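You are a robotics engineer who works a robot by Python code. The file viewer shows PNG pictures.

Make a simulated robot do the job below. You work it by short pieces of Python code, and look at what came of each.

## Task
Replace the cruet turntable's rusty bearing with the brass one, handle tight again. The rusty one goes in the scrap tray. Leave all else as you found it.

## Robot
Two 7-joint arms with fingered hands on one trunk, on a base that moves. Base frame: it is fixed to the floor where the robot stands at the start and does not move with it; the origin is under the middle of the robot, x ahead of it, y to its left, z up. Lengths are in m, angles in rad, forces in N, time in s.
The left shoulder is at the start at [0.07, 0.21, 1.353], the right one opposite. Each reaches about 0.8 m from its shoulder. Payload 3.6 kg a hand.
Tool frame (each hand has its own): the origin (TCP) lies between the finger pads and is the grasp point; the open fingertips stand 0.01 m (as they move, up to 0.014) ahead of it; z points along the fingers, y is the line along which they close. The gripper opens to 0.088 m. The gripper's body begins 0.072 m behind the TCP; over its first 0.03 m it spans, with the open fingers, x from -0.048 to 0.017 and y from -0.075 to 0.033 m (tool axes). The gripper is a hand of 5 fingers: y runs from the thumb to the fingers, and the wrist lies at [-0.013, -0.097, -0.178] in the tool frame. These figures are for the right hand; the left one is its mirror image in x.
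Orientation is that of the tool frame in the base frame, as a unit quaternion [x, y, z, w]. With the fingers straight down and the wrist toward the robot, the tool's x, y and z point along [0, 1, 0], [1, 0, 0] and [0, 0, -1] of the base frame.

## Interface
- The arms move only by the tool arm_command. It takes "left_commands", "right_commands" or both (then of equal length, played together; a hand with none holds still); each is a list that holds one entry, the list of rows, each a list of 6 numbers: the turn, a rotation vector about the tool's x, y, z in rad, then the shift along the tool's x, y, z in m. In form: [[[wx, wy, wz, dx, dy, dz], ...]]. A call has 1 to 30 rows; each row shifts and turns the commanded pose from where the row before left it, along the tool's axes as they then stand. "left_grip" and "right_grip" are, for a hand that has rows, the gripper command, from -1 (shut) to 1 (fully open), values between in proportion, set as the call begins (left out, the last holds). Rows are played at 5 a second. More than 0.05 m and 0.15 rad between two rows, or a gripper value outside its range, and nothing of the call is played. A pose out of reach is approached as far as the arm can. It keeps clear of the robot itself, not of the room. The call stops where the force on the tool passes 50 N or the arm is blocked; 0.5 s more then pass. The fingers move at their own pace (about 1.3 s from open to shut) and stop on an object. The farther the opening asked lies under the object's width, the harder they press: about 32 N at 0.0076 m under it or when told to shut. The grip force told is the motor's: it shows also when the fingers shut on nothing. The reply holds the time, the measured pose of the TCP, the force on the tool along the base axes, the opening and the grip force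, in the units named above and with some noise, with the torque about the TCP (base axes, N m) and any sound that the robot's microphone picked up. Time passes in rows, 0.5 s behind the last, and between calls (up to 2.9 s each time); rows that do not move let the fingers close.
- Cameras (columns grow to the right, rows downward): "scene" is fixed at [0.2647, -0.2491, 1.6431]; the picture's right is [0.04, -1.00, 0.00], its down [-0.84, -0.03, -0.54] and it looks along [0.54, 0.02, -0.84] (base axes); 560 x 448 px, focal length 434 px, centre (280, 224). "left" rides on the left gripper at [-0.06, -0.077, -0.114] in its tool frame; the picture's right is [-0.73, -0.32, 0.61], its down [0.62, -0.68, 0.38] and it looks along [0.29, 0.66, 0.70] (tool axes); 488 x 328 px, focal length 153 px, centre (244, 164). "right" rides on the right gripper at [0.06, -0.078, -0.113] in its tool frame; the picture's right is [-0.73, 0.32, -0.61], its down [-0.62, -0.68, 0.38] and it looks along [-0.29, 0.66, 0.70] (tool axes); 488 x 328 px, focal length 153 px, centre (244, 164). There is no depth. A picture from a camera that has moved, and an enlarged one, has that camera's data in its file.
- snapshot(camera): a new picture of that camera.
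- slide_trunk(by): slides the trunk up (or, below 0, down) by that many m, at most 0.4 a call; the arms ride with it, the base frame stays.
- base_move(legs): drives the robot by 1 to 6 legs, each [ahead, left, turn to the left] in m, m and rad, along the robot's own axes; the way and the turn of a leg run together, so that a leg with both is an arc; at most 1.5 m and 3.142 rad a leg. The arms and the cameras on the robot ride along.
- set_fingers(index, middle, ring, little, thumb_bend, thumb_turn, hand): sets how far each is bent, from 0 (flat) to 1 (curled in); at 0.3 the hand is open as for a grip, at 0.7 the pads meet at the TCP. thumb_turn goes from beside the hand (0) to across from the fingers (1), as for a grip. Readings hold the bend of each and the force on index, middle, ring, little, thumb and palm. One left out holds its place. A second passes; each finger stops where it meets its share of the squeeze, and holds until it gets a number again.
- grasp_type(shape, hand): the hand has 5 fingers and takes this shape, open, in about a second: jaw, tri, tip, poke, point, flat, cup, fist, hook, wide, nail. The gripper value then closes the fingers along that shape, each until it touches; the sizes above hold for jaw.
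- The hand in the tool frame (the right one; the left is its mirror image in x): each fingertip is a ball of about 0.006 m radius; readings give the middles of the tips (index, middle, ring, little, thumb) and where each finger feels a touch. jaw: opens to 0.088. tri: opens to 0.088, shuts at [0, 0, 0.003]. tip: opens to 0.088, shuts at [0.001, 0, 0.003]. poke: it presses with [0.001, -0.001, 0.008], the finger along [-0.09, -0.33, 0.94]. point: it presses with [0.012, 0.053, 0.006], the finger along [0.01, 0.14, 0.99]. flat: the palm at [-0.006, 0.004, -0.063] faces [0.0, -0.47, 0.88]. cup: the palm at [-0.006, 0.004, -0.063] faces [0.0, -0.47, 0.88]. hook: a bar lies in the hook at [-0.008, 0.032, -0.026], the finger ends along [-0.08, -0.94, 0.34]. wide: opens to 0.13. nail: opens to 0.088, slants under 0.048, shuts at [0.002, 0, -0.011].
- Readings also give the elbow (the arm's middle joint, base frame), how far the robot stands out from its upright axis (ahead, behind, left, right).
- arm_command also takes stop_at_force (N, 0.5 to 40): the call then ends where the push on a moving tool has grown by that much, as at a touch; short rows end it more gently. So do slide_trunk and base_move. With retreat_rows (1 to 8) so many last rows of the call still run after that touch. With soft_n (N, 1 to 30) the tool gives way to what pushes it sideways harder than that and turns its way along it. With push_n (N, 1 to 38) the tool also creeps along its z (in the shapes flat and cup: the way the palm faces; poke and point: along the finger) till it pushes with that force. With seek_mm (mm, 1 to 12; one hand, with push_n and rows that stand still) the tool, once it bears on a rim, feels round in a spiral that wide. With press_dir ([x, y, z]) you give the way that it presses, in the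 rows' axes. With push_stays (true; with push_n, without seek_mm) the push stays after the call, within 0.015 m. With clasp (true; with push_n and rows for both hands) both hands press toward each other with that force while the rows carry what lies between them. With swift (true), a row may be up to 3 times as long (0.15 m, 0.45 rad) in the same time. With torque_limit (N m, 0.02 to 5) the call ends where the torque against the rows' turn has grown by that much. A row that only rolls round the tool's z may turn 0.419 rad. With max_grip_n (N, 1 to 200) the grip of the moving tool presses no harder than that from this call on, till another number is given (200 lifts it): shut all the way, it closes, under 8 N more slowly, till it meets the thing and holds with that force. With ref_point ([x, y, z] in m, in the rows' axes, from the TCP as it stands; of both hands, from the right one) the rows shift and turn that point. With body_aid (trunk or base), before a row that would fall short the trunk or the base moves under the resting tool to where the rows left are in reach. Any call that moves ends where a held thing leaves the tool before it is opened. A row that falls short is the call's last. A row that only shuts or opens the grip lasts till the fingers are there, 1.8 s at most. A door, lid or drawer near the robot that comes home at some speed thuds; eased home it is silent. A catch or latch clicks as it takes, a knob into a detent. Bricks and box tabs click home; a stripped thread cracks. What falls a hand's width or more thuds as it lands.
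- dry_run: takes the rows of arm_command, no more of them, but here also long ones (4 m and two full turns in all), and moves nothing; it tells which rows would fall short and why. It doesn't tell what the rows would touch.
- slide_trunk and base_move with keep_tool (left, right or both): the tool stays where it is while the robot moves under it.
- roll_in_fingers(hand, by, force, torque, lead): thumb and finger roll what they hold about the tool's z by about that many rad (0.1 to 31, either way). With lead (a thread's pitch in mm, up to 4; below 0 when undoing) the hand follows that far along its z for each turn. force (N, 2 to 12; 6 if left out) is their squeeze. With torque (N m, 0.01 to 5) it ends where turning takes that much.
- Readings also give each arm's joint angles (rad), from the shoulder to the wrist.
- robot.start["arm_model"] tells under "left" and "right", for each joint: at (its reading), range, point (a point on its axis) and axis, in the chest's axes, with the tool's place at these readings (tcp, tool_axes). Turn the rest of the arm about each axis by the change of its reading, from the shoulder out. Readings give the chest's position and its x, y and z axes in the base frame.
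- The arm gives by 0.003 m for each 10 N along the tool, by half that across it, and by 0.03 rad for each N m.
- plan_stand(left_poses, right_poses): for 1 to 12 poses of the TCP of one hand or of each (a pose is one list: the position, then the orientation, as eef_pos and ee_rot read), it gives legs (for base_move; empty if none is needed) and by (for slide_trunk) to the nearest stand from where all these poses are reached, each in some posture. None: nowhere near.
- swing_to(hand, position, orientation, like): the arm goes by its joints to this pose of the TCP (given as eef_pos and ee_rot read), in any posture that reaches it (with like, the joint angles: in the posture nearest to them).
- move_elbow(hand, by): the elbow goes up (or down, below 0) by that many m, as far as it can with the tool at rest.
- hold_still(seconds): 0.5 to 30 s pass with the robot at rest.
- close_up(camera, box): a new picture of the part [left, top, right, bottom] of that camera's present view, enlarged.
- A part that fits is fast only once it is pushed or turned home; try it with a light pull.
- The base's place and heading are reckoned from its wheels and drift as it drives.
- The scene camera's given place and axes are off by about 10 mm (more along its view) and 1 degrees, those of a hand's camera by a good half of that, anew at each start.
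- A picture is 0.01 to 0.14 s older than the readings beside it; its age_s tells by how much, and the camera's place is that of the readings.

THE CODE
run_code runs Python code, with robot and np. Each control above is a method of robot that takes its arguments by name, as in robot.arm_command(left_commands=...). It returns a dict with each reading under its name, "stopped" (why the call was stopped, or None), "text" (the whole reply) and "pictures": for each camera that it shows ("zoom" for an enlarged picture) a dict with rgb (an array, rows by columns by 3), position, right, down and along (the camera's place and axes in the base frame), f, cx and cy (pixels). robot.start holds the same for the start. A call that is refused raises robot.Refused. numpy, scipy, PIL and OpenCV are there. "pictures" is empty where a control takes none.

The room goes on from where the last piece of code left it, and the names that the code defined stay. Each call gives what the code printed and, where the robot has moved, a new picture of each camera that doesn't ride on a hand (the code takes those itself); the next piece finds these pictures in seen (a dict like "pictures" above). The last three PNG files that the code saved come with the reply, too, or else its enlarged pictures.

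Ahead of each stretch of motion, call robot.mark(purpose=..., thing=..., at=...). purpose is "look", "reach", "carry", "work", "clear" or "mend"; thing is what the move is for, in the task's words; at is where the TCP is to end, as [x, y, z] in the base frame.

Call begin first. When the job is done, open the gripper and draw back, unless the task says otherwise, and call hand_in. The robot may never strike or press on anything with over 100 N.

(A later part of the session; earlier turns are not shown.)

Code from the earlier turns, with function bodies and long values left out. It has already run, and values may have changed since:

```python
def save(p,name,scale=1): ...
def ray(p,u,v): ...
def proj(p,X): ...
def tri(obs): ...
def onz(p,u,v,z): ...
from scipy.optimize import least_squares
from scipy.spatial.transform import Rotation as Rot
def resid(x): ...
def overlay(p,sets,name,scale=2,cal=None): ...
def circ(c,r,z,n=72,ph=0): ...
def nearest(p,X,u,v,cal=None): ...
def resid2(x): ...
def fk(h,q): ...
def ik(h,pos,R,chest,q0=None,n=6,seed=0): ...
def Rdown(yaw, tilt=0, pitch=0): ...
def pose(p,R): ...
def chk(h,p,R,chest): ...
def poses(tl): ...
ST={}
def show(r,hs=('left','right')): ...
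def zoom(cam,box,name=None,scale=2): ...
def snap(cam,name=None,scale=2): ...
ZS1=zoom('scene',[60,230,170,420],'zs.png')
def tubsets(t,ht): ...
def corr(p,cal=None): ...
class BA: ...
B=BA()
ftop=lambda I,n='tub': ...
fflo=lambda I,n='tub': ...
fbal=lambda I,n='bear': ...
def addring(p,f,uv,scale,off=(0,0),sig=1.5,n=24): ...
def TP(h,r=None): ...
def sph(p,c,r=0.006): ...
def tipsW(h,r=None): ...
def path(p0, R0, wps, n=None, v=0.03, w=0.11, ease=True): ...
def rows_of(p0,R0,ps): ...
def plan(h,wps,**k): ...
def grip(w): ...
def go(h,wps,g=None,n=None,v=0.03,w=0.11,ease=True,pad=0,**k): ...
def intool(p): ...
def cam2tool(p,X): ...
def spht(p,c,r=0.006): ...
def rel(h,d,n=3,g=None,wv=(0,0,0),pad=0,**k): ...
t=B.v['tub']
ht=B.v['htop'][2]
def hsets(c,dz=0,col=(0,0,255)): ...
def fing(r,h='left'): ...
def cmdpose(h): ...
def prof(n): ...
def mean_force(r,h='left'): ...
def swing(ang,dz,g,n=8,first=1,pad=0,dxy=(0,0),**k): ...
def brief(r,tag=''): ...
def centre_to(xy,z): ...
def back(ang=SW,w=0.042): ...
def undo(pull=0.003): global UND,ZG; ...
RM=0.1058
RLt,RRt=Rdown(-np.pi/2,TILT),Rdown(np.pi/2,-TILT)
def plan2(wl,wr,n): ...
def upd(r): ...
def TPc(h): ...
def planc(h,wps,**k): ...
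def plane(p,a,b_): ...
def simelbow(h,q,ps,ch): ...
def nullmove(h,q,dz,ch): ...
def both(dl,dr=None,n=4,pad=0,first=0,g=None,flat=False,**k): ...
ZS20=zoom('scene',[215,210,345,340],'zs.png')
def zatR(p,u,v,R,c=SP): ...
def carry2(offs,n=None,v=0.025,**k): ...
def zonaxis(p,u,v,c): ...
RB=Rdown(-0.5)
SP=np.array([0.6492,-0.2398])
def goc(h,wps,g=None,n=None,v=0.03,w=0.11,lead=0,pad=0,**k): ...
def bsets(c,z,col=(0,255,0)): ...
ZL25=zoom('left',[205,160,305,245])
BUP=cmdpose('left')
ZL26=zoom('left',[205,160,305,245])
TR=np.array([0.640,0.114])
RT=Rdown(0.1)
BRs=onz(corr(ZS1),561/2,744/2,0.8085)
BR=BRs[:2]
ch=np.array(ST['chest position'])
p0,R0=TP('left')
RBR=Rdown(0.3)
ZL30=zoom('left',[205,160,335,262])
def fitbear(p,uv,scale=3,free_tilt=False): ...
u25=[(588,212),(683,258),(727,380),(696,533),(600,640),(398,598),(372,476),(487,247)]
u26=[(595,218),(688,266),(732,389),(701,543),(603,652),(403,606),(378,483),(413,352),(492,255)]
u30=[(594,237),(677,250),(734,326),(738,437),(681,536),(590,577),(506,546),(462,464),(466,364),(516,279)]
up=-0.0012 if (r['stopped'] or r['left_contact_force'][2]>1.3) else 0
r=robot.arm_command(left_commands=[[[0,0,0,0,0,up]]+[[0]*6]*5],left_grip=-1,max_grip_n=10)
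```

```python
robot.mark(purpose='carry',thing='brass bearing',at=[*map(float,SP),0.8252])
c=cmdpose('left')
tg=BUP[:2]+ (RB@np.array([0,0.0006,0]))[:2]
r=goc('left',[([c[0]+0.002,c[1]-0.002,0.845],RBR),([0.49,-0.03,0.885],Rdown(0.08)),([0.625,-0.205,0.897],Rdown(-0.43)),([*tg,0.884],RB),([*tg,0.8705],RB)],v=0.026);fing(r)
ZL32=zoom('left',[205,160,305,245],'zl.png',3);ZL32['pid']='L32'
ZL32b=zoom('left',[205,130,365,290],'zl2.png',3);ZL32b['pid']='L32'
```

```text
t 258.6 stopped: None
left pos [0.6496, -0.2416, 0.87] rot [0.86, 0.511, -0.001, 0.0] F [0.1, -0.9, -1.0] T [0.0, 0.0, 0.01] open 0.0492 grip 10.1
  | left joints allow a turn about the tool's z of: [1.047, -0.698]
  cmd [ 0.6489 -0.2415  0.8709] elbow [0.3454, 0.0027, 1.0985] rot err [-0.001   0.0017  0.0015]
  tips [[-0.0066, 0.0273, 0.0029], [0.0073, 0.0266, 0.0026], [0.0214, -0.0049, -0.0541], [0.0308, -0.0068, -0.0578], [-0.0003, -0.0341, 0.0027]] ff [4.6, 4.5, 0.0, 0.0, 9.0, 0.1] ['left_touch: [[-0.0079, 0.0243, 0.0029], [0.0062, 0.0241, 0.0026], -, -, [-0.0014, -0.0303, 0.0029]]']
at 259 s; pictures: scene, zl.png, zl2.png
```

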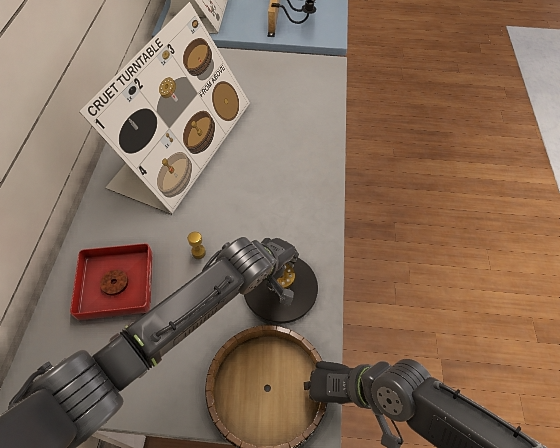

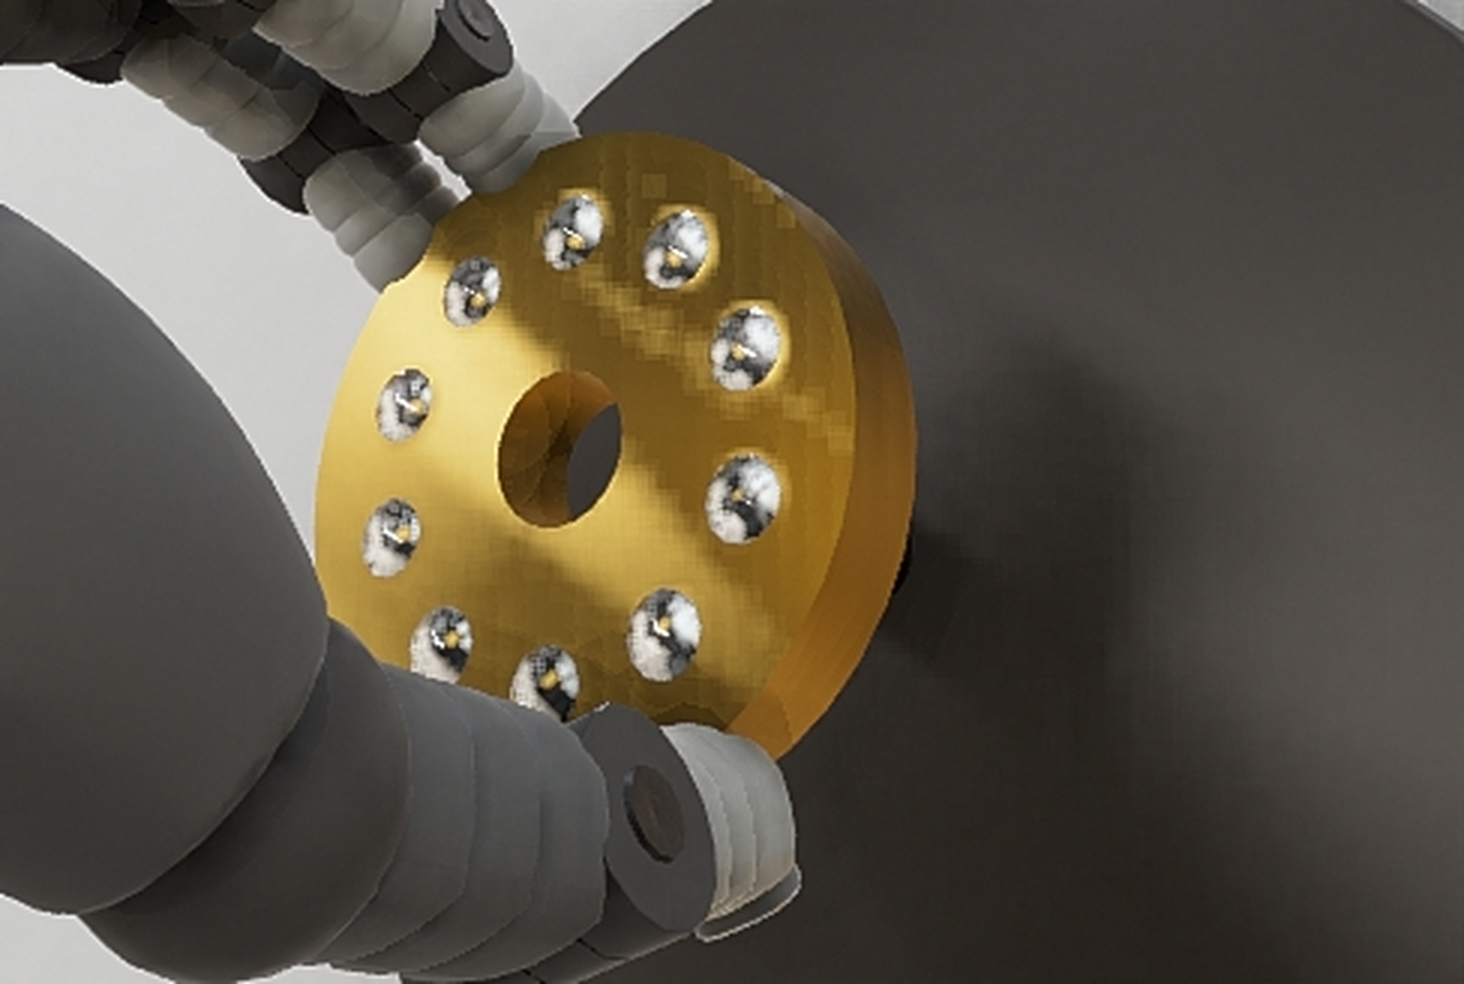

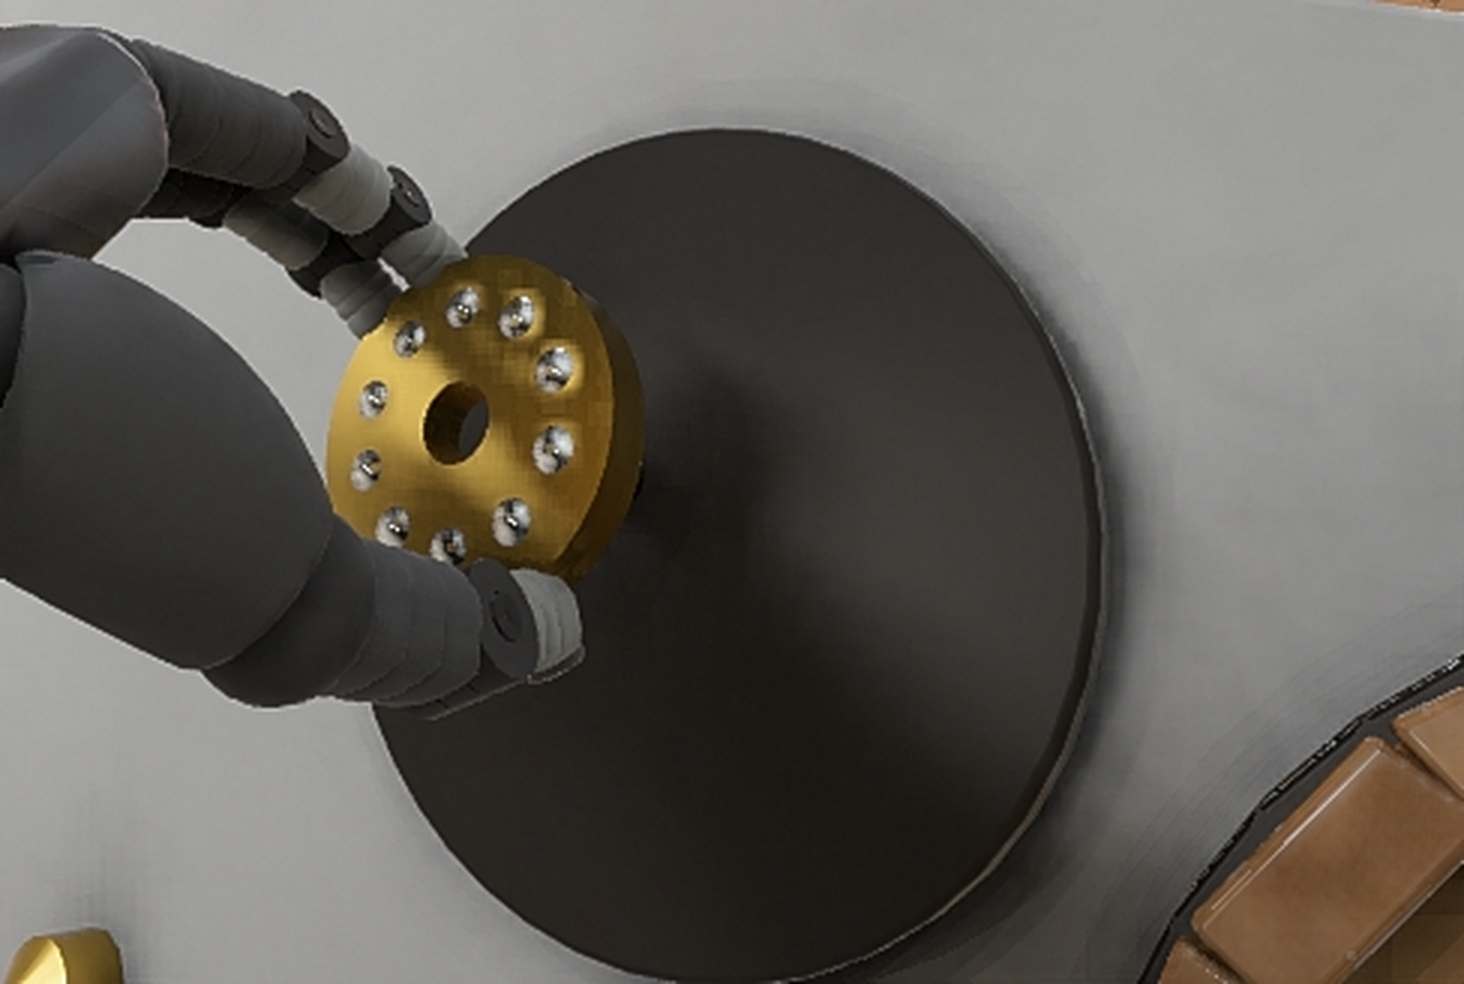

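```python
u32=[(572,231),(676,249),(746,348),(743,498),(664,634),(441,648),(391,537),(404,404),(472,290)]
fb=fitbear(ZL32,u32);print(fb,fitbear(ZL32,u32,free_tilt=True))
def holefit(p,uv,z,scale=3):
    o,d=ray(corr(intool(p)),uv[0]/scale,uv[1]/scale);return o+d*(z-o[2])/d[2]
print(holefit(ZL25,(538,430),0.0005),holefit(ZL26,(545,440),0.0008),holefit(ZL32,(560,449),0.0012))
def fitcirc(p,uv,R,scale=3,z0=0.055,freeR=False):
    q=corr(intool(p))
    def f(x):
        P=np.array([(lambda o,d:o+d*(x[2]-o[2])/d[2])(*ray(q,u/scale,v/scale)) for u,v in uv]);return np.linalg.norm(P[:,:2]-x[:2],axis=1)-R
    s=least_squares(f,[0,0,z0]);return s.x,s.fun.std()
print(fitcirc(ZL32b,[(468,243),(600,152),(730,128),(880,168),(1000,272),(1080,440),(1095,600),(1060,760),(950,910),(780,982),(600,955),(470,862),(372,712)],0.0795))
```

```text
(array([-0.0013, -0.0037, -0.0001,  0.1735,  0.    ,  0.    ]), np.float64(0.5000156339867315)) (array([-0.001 , -0.0033,  0.0005,  0.1708, -0.0046,  0.0155]), np.float64(0.16500270427958288))
[ 0.0004 -0.0006  0.0005] [ 0.0002 -0.0017  0.0008] [-0.0006 -0.003   0.0012]
(array([ 0.0006, -0.0007,  0.0611]), np.float64(0.000608891265858851))
at 259 s; pictures: none, as the robot has not moved
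```

```python
rows=[[0,0,0,0.0007,0.0014,0.001],[0,0,0,0.0004,0.0008,0.002]]+[[0,0,0,0,0,0.004]]*10+[[0,0,0,0,0,0.002]]*3
r=robot.arm_command(left_commands=[rows],stop_at_force=4.5);show(r,('left',));fing(r);print(cmdpose('left'))
ZL33=zoom('left',[205,160,305,245],'zl.png',3);ZL33['pid']='L33'
```

```text
t 262.2 stopped: stopped in row 15 (left hand): the force on the tool changed by as much as was asked; the commanded pose now lies on the row's line, as far along as the tool got
left pos [0.6516, -0.2394, 0.8279] rot [0.86, 0.511, -0.001, 0.0] F [0.4, -0.8, 0.9] T [0.02, 0.05, -0.01] open 0.0489 grip 10.1
  | left joints allow a turn about the tool's z of: [0.524, -0.524]
  | stopped in row 15 (left hand): the force on the tool changed by as much as was asked; the commanded pose now lies on the row's line, as far along as the tool got
  tips [[-0.0085, 0.0267, 0.003], [0.0078, 0.0272, 0.0036], [0.0208, -0.0056, -0.0553], [0.0307, -0.0046, -0.0591], [-0.0003, -0.0341, 0.0027]] ff [5.0, 3.7, 0.1, 0.0, 8.9, 0.0] ['left_touch: [[-0.0065, 0.0247, 0.0024], [0.0059, 0.0234, 0.0023], -, -, [-0.0012, -0.0305, 0.0032]]']
[ 0.6516 -0.241   0.827 ]
at 262 s; pictures: scene, zl.png
```

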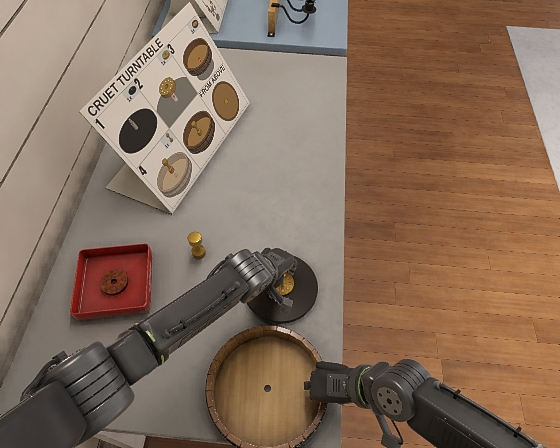

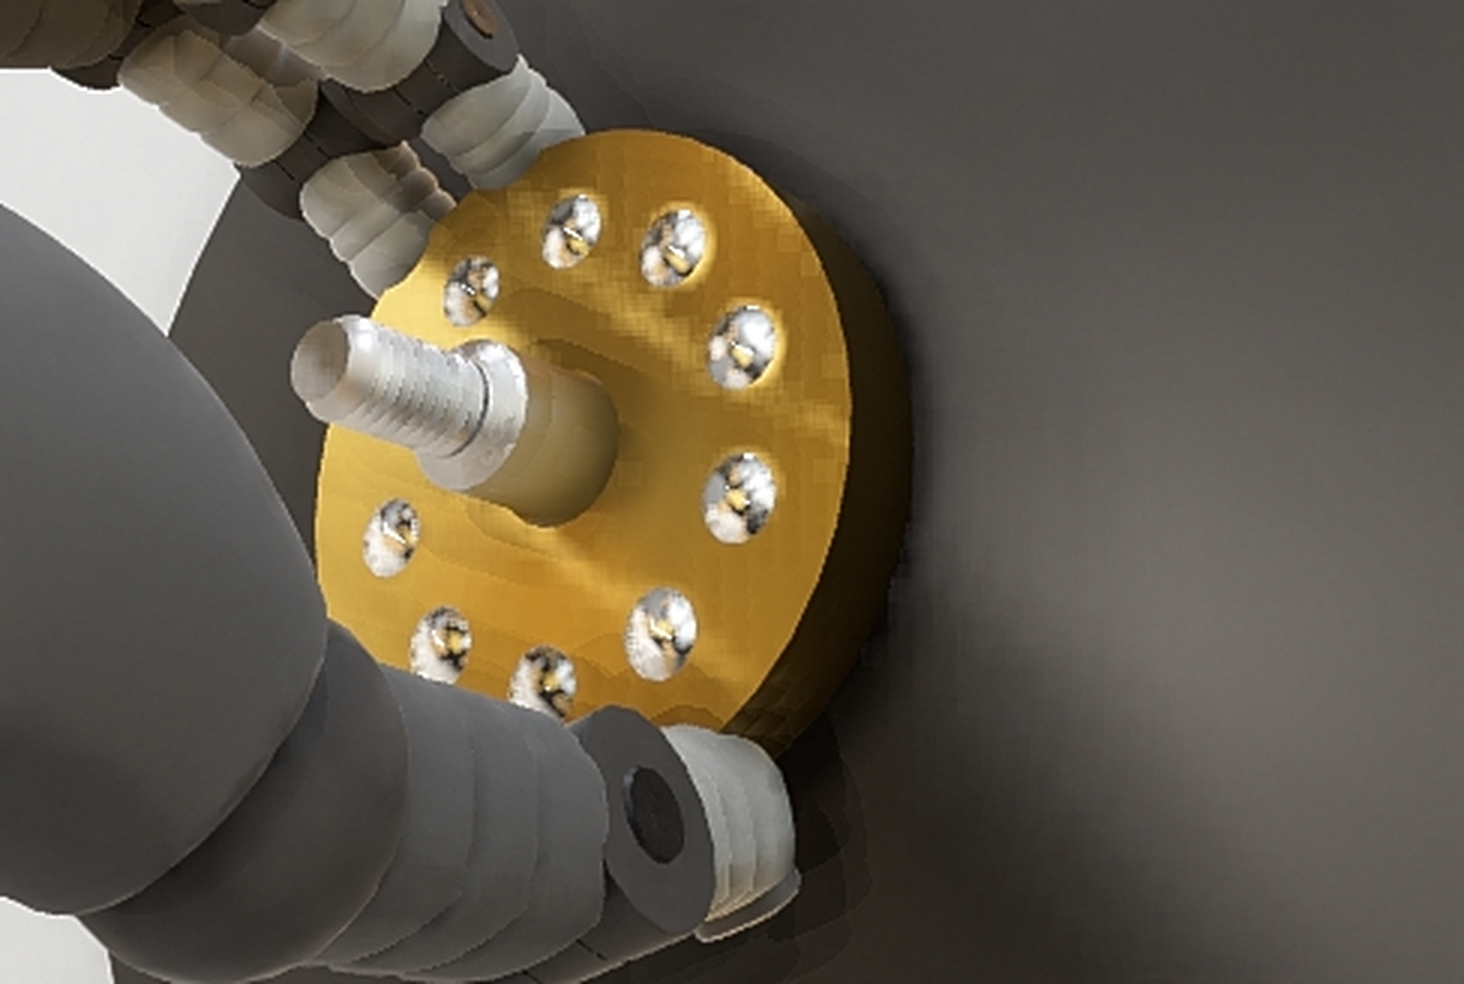

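```python
ZS34=zoom('scene',[200,320,335,448]);
im=np.asarray(ZS34['rgb']).astype(float).mean(2);guess=proj(corr(ZS34),[0.44,-0.226,0.8075]);u0,v0=guess.astype(int)
sub=im[v0-25:v0+25,u0-25:u0+25];m=sub<(np.median(sub)*0.75);yy,xx=np.nonzero(m);uv=(xx.mean()+u0-25+.5,yy.mean()+v0-25+.5);TC=onz(corr(ZS34),*uv,0.8075);print(guess,uv,m.sum(),TC)
overlay(ZS34,[(circ(TC,0.0068,0.8075),(0,255,0),'loop'),(circ(TC,t[3],0.8395,24,t[4]),(0,255,0),'pt')],'zs.png')
robot.mark(purpose='clear',thing='brass bearing',at=[*map(float,SP),0.875])
r=upd(robot.arm_command(left_commands=[[[0]*6]],left_grip=grip(0.066)));brief(r,'open')
robot.mark(purpose='reach',thing='tub of the cruet turntable',at=[float(TC[0]),float(TC[1]+RM),0.8225])
c=cmdpose('left');LG=np.array([TC[0],TC[1]+RM])
r=goc('left',[([c[0],c[1],0.866],RB),([0.61,-0.215,0.888],Rdown(-0.65,.04)),([0.49,-0.14,0.888],Rdown(-1.3,.19)),([*LG,0.868],RLt)],v=0.028);fing(r)
ZS35=zoom('scene',[240,248,322,326],'zs2.png')
```

```text
[280.8269 237.9997] (np.float64(280.4266409266409), np.float64(239.42084942084944)) 518 [ 0.4393 -0.2258  0.8075]
open t 263.9 None p [ 0.6522 -0.2393  0.8273] yaw -0.50 F [ 0.34 -0.16  0.12] Tz 0.03 op 0.0674 []
t 268.1 stopped: None
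left pos [0.438, -0.1192, 0.8674] rot [0.992, 0.0, 0.126, 0.001] F [0.1, 0.6, -0.5] T [-0.03, -0.02, 0.0] open 0.0674 grip 0.0
  | left joints allow a turn about the tool's z of: [3.316, -1.745]
  cmd [ 0.4394 -0.1192  0.8676] elbow [0.2762, 0.2221, 1.1459] rot err [-0.002  -0.0027 -0.0002]
  tips [[-0.0069, 0.0388, 0.0029], [0.0073, 0.0389, 0.0027], [0.0215, -0.0068, -0.0473], [0.0296, -0.0068, -0.0521], [0.0001, -0.0398, 0.0028]] ff [0.1, 0.0, 0.0, 0.0, 0.0, 0.1] []
at 268 s; pictures: scene, zs.png, zs2.png
```

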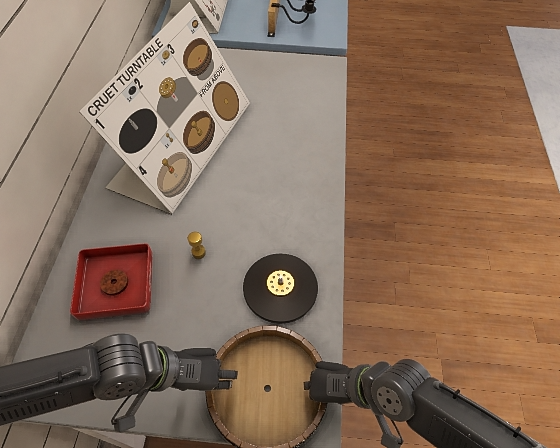

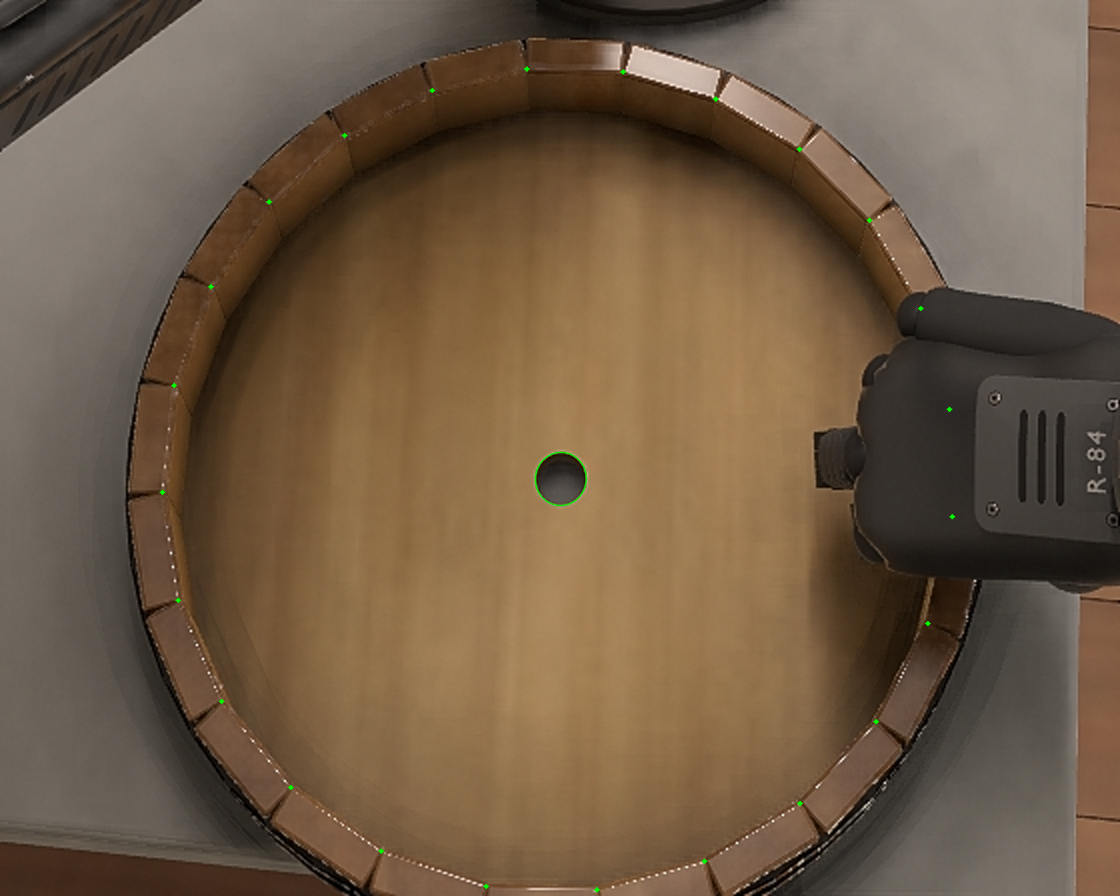

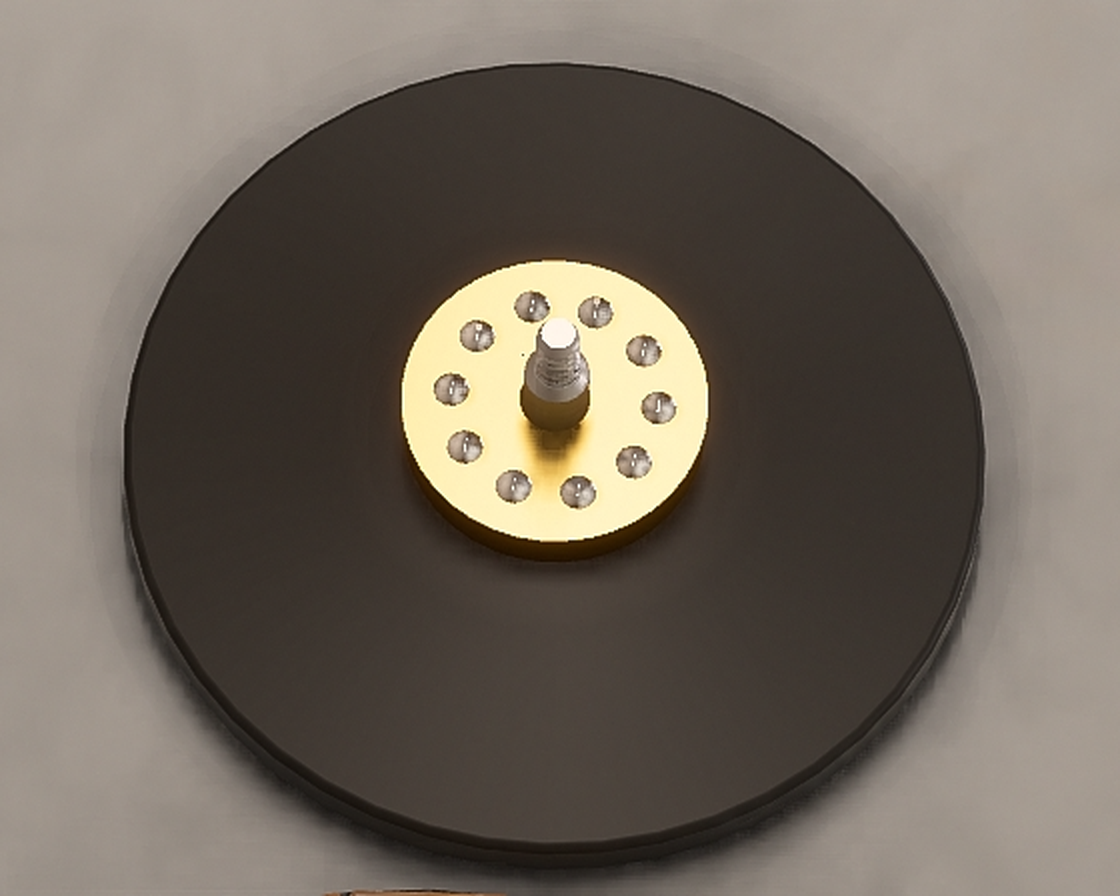

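```python
c=cmdpose('left');d=RLt.T@(np.array([LG[0]+0.0002,LG[1],0.8230])-c)
r=rel('left',d,n=5,g=grip(0.032));fing(r)
r=robot.arm_command(left_commands=[[[0]*6]*4],left_grip=-1,max_grip_n=14);show(r);fing(r,'left');fing(r,'right')
cl,cr=cmdpose('left'),cmdpose('right');print(cl,cr,r['left_elbow'])
ZL36=zoom('left',[200,110,330,220],'zl.png');ZR36=zoom('right',[158,110,288,220],'zr.png')
```

```text
t 269.6 stopped: None
left pos [0.4403, -0.1196, 0.8242] rot [0.992, 0.0, 0.126, 0.001] F [0.5, -0.4, -1.3] T [0.0, -0.02, 0.02] open 0.0326 grip 0.1
  | left joints allow a turn about the tool's z of: [3.142, -1.396]
  tips [[-0.0071, 0.0223, 0.0022], [0.008, 0.0215, 0.0033], [0.0207, -0.0066, -0.0467], [0.03, -0.0057, -0.0524], [0.0001, -0.0226, 0.0021]] ff [0.1, 0.0, 0.1, 0.0, 0.0, 0.1] []
t 272.0 stopped: None
left pos [0.4404, -0.1195, 0.8238] rot [0.992, 0.0, 0.126, 0.001] F [0.5, 0.1, 0.4] T [-0.01, -0.01, 0.01] open 0.0071 grip 13.9
right pos [0.4396, -0.3323, 0.825] rot [0.002, 0.992, -0.001, 0.127] F [-0.1, 0.5, -1.6] T [0.06, 0.01, 0.03] open 0.0053 grip 14.0
  | left joints allow a turn about the tool's z of: [3.142, -1.396]
  tips [[-0.008, 0.0098, 0.0032], [0.0083, 0.0093, 0.0033], [0.0212, -0.0056, -0.0521], [0.0303, -0.0057, -0.0568], [-0.0007, -0.0069, 0.0025]] ff [6.4, 6.5, 0.0, 0.1, 12.1, 0.0] ['left_mean force: [0.18, -0.38, 0.18]', 'left_touch: [[-0.0078, 0.0077, 0.0024], [0.0072, 0.0055, 0.003], -, -, [-0.0014, -0.0029, 0.0025]]']
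  tips [[0.0075, 0.0075, 0.0043], [-0.0067, 0.0079, 0.0028], [-0.0202, -0.0036, -0.0552], [-0.0315, -0.0052, -0.0591], [-0.0004, -0.0098, 0.0018]] ff [6.3, 7.3, 0.0, 0.0, 13.3, 0.0] ['right_mean force: [-0.13, -0.57, -0.88]', 'right_touch: [[0.0071, 0.0039, 0.004], [-0.0065, 0.0042, 0.0027], -, -, [-0.0007, -0.0058, 0.0017]]']
[ 0.4395 -0.1201  0.8233] [ 0.4396 -0.331   0.8234] [0.2793, 0.2032, 1.1322]
at 272 s; pictures: scene, zl.png, zr.png
```

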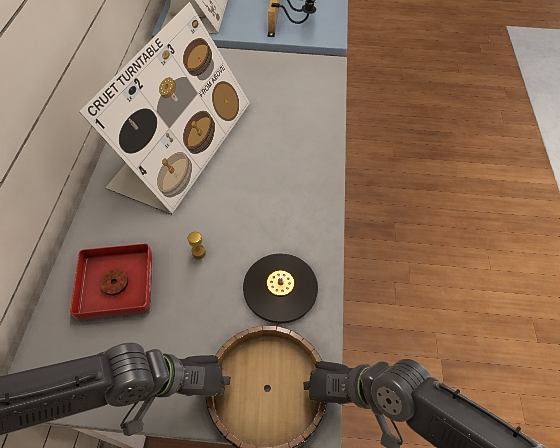

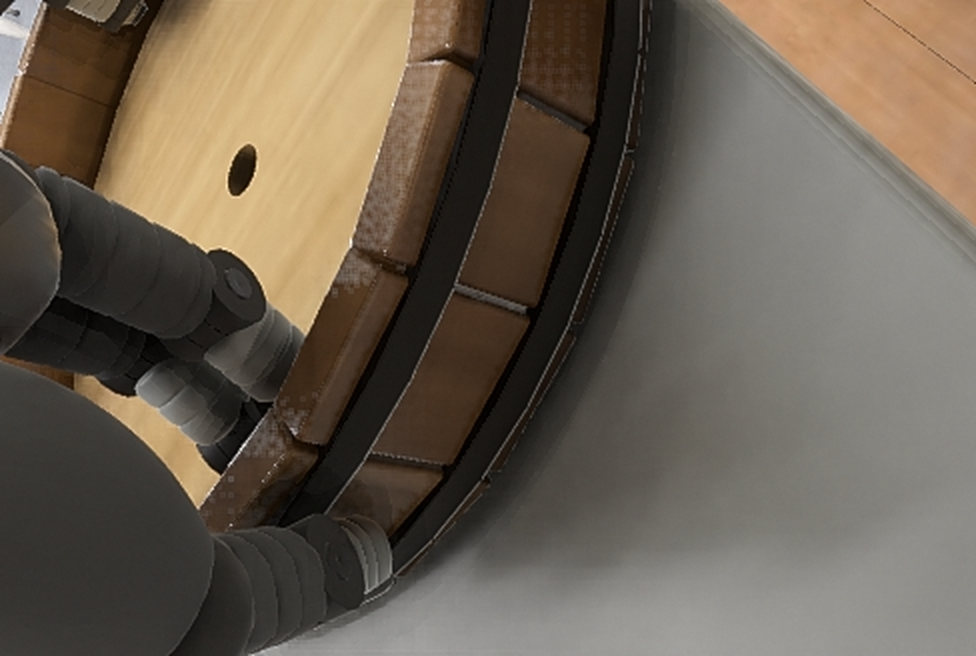

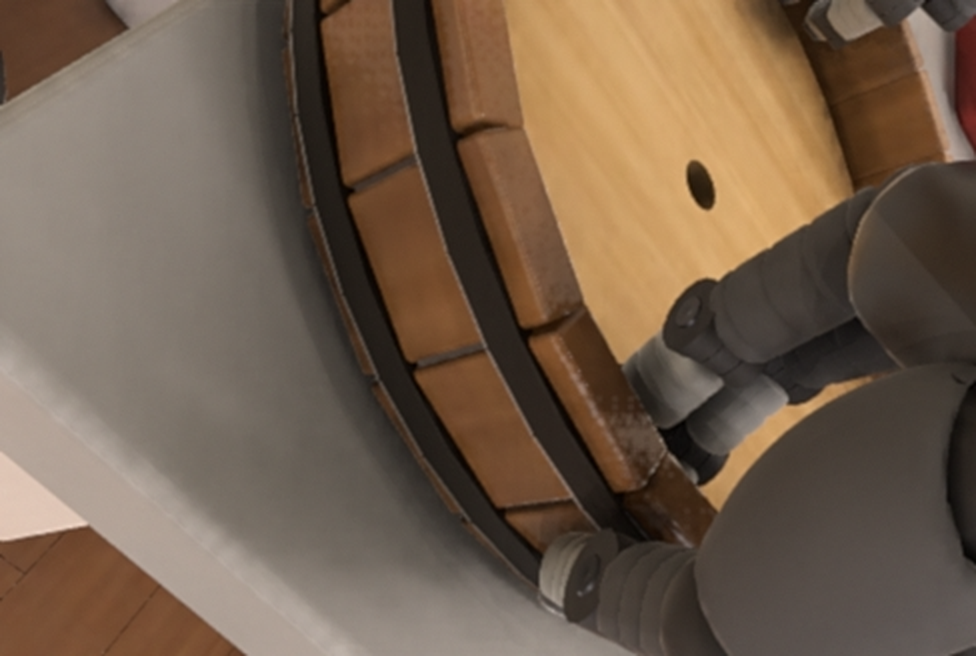

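```python
robot.mark(purpose='carry',thing='tub of the cruet turntable',at=[float(SP[0]),float(SP[1]+RM),0.851])
D=np.array([0.6491,-0.2399])-TC[:2]
r=carry2([[0.001,0,0.028],[D[0]*0.2,D[1]*0.2,0.064],[D[0]*0.55,D[1]*0.55,0.082],[D[0]*0.96,D[1]*0.96,0.08],[D[0],D[1],0.0675]],v=0.02)
print(cmdpose('left'),cmdpose('right'))
ZL37=zoom('left',[200,110,330,220],'zl.png');ZR37=zoom('right',[158,110,288,220],'zr.png');ZS37=zoom('scene',[215,210,345,340],'zs.png')
def holepx(p,g,w=20,thr=0.6):
    im=np.asarray(p['rgb']).astype(float).mean(2);u0,v0=int(g[0]),int(g[1]);sub=im[v0-w:v0+w,u0-w:u0+w];m=sub<np.median(sub)*thr;yy,xx=np.nonzero(m);return np.array([xx.mean()+u0-w+.5,yy.mean()+v0-w+.5]),m.sum()
for p in (ZS20,ZS37):
    uv,n=holepx(p,(281,213));print(uv,n,onz(corr(p),*uv,0.8356+0.038))
```

```text
t 276.0 stopped: None
left pos [0.6506, -0.1345, 0.8902] rot [0.992, -0.001, 0.125, 0.001] F [-0.4, -2.5, -2.8] T [-0.03, -0.02, -0.08] open 0.0076 grip 14.4
right pos [0.649, -0.3462, 0.892] rot [0.001, 0.992, -0.001, 0.126] F [0.5, 3.0, -2.0] T [0.07, -0.02, 0.03] open 0.0051 grip 13.9
  | left joints allow a turn about the tool's z of: [1.047, -2.094]
  | right joints allow a turn about the tool's z of: [1.92, -2.094]
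  tips [[-0.0066, 0.0102, 0.0031], [0.0083, 0.0093, 0.0033], [0.0203, -0.0044, -0.0542], [0.0309, -0.0059, -0.0597], [-0.0007, -0.0069, 0.0025]] ff [6.5, 7.3, 0.0, 0.0, 11.3, 0.0] ['left_touch: [[-0.0062, 0.0068, 0.0037], [0.0084, 0.0056, 0.0027], -, -, [-0.0018, -0.0028, 0.0029]]']
  tips [[0.0075, 0.0075, 0.0043], [-0.0049, 0.0072, 0.0025], [-0.0202, -0.0036, -0.0552], [-0.0315, -0.0052, -0.0591], [0.001, -0.0086, 0.0021]] ff [7.1, 7.2, 0.0, 0.0, 11.9, 0.0] ['right_touch: [[0.0077, 0.0038, 0.0039], [-0.007, 0.0044, 0.0027], -, -, [0.0011, -0.0059, 0.0016]]']
[0.3881, 0.1196, 1.1658] [0.3496, -0.5441, 1.1407]
[ 0.6493 -0.1354  0.8917] [ 0.6498 -0.3459  0.8918]
[281.492 213.375] 376 [ 0.6498 -0.2387  0.8736]
[283.8213 213.0651] 361 [ 0.65   -0.24    0.8736]
at 276 s; pictures: scene, zl.png, zr.png, zs.png
```

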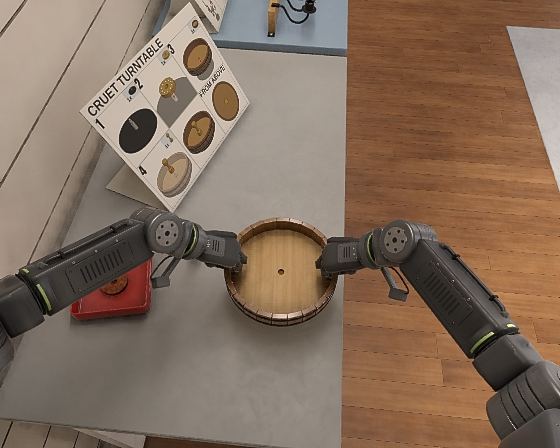

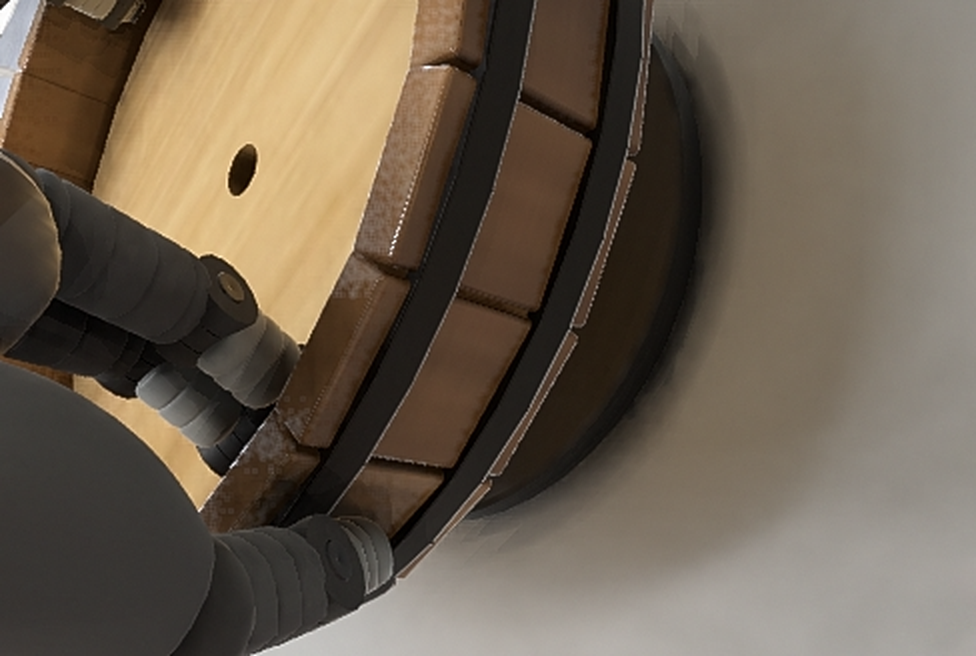

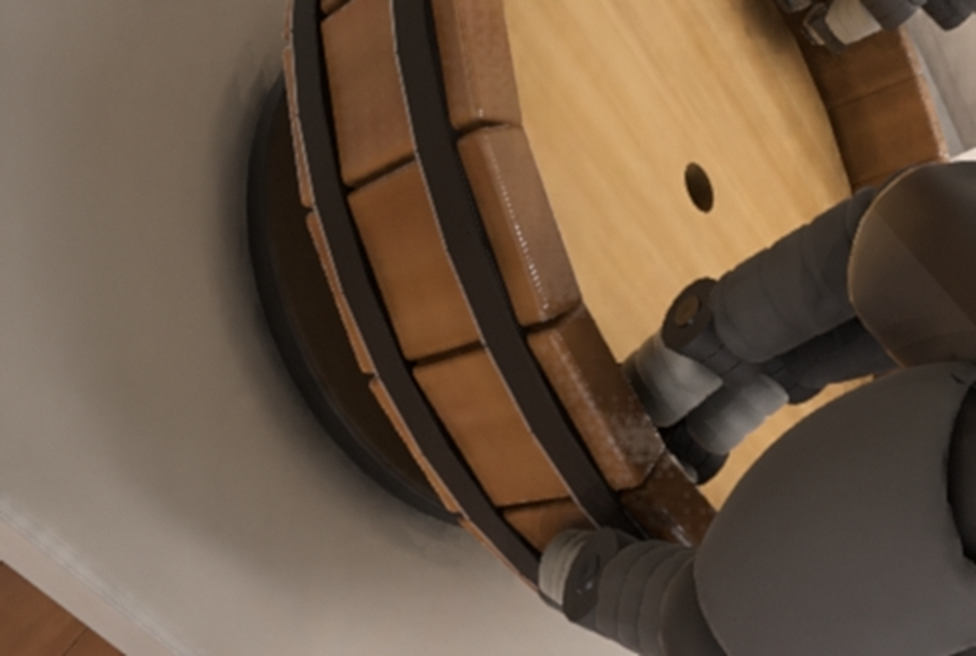

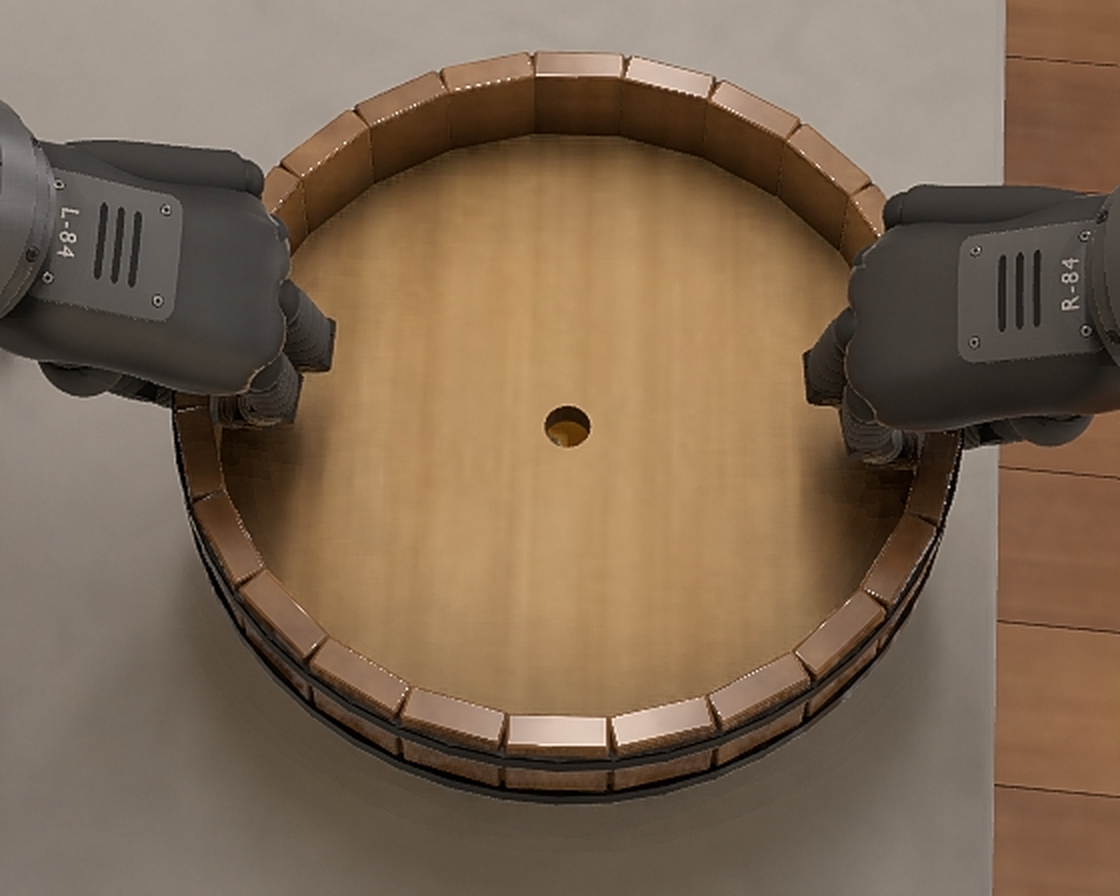

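```python
r=both([-0.0005,0.0002,-0.046],n=13,flat=True,stop_at_force=4.5);print(cmdpose('left'),cmdpose('right'))
ZL38=zoom('left',[200,110,330,220],'zl.png');ZS38=zoom('scene',[215,220,345,340],'zs.png')
```

```text
t 279.2 stopped: stopped in row 13 (left hand): the force on the tool changed by as much as was asked; the commanded pose now lies on the row's line, as far along as the tool got
left pos [0.6504, -0.1359, 0.8521] rot [0.992, -0.001, 0.126, 0.001] F [0.2, -2.0, -1.0] T [-0.02, 0.04, -0.02] open 0.006 grip 13.7
right pos [0.651, -0.3453, 0.8531] rot [0.002, 0.992, 0.0, 0.125] F [-0.3, 2.5, -1.4] T [0.04, -0.04, 0.03] open 0.0052 grip 14.4
  | left joints allow a turn about the tool's z of: [0.698, -1.745]
  | right joints allow a turn about the tool's z of: [1.745, -0.873]
  | stopped in row 13 (left hand): the force on the tool changed by as much as was asked; the commanded pose now lies on the row's line, as far along as the tool got
  tips [[-0.0066, 0.0102, 0.0031], [0.0067, 0.0096, 0.0033], [0.0203, -0.0044, -0.0542], [0.0309, -0.0059, -0.0597], [-0.0007, -0.0069, 0.0025]] ff [6.3, 7.4, 0.1, 0.1, 11.4, 0.0] ['left_touch: [[-0.006, 0.0072, 0.003], [0.006, 0.0057, 0.0032], -, -, [-0.0016, -0.0024, 0.0025]]']
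  tips [[0.0075, 0.0075, 0.0043], [-0.0049, 0.0072, 0.0025], [-0.0202, -0.0036, -0.0552], [-0.0315, -0.0052, -0.0591], [0.001, -0.0086, 0.0021]] ff [7.3, 7.4, 0.0, 0.0, 12.1, 0.0] ['right_touch: [[0.0078, 0.004, 0.0044], [-0.0066, 0.0057, 0.0021], -, -, [0.0016, -0.0067, 0.0023]]']
[ 0.6495 -0.1353  0.8527] [ 0.6493 -0.3458  0.8522]
at 279 s; pictures: scene, zl.png, zs.png
```

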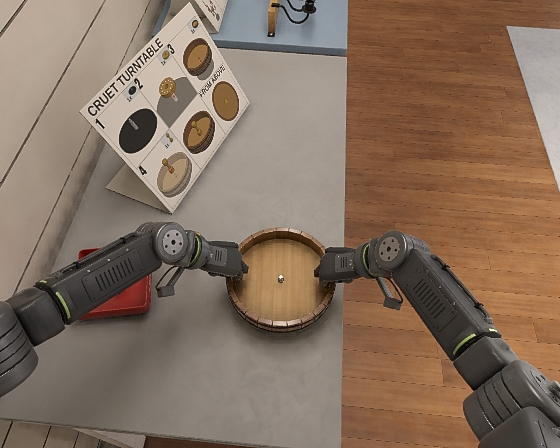

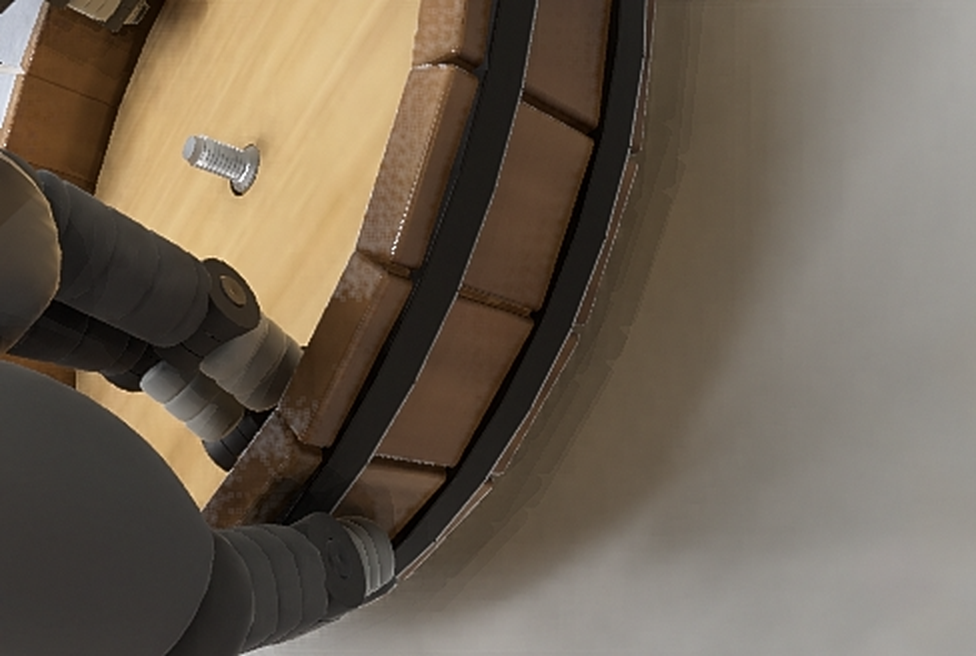

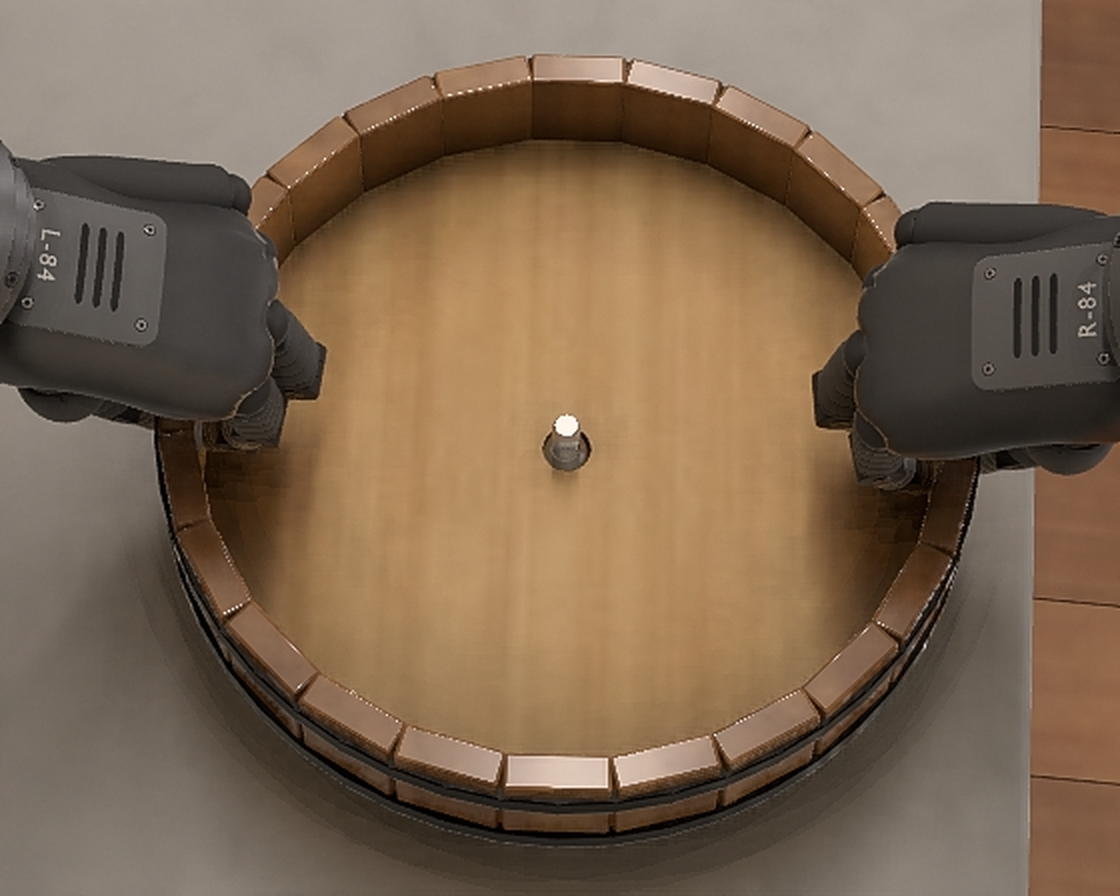

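```python
robot.mark(purpose='clear',thing='tub of the cruet turntable',at=[0.65,-0.135,0.89])
r=robot.arm_command(left_commands=[[[0]*6]],right_commands=[[[0]*6]],left_grip=grip(0.048),right_grip=grip(0.048));show(r)
HP=np.array([0.7221,-0.0555])
robot.mark(purpose='reach',thing='handle of the cruet turntable',at=[*map(float,HP),0.8655])
cl,cr=cmdpose('left'),cmdpose('right');RP=Rdown(-0.3)
wl=[([cl[0],cl[1],0.888],RLt),([0.68,-0.10,0.912],Rdown(-0.95,0.12)),([0.718,-0.06,0.908],Rdown(-0.38,0.01)),([*HP,0.893],RP)]
wr=[([cr[0],cr[1],0.888],RRt),([0.635,-0.39,0.92],RRt),([0.61,-0.46,0.93],RRt)]
a,b_=planc('left',wl,n=17),planc('right',wr,n=17);print(np.abs(np.array(a)).max(0))
d=robot.dry_run(left_commands=[a],right_commands=[b_])['text'];assert d.startswith('every row'),d
r=robot.arm_command(left_commands=[a],right_commands=[b_]);show(r);print(cmdpose('left'),r['left_elbow'],r['left_joint angles'])
ZL39=zoom('left',[205,160,325,250]);ZL39['pid']='L39'
overlay(ZL39,hsets(HP,0.800-0.8366),'zl.png',3);print(cam2tool(ZL39,[[*HP,ht-0.0366]]))
ZS39=zoom('scene',[215,220,345,340]);overlay(ZS39,tubsets(t,ht)[:2],'zs.png',2)
```

```text
t 281.3 stopped: None
left pos [0.6486, -0.1343, 0.853] rot [0.992, 0.0, 0.126, 0.001] F [0.1, 0.8, 0.6] T [0.01, 0.01, 0.02] open 0.048 grip 0.2
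right pos [0.6512, -0.3457, 0.8532] rot [0.002, 0.992, 0.0, 0.126] F [-0.4, 0.4, -0.5] T [0.03, 0.0, 0.06] open 0.0469 grip 0.0
  | left joints allow a turn about the tool's z of: [0.698, -1.745]
  | right joints allow a turn about the tool's z of: [1.745, -0.873]
[0.0189 0.0208 0.102  0.0098 0.0049 0.0164]
t 285.4 stopped: None
left pos [0.7229, -0.0553, 0.8924] rot [0.807, 0.59, 0.001, 0.0] F [-0.4, -0.5, 0.1] T [0.02, 0.01, 0.05] open 0.048 grip 0.0
right pos [0.6102, -0.4597, 0.9301] rot [-0.001, 0.992, -0.001, 0.126] F [-0.3, 0.0, 0.3] T [0.0, 0.0, -0.03] open 0.0469 grip 0.0
  | left joints allow a turn about the tool's z of: [0.873, -1.396]
  | right joints allow a turn about the tool's z of: [2.793, -2.269]
[ 0.7222 -0.0555  0.8934] [0.3817, 0.1182, 1.1514] [0.785, 0.41, -1.063, 1.086, 0.653, -0.735, 0.379]
[[-0.0008 -0.0011  0.0193]]
at 285 s; pictures: scene, zl.png, zs.png
```

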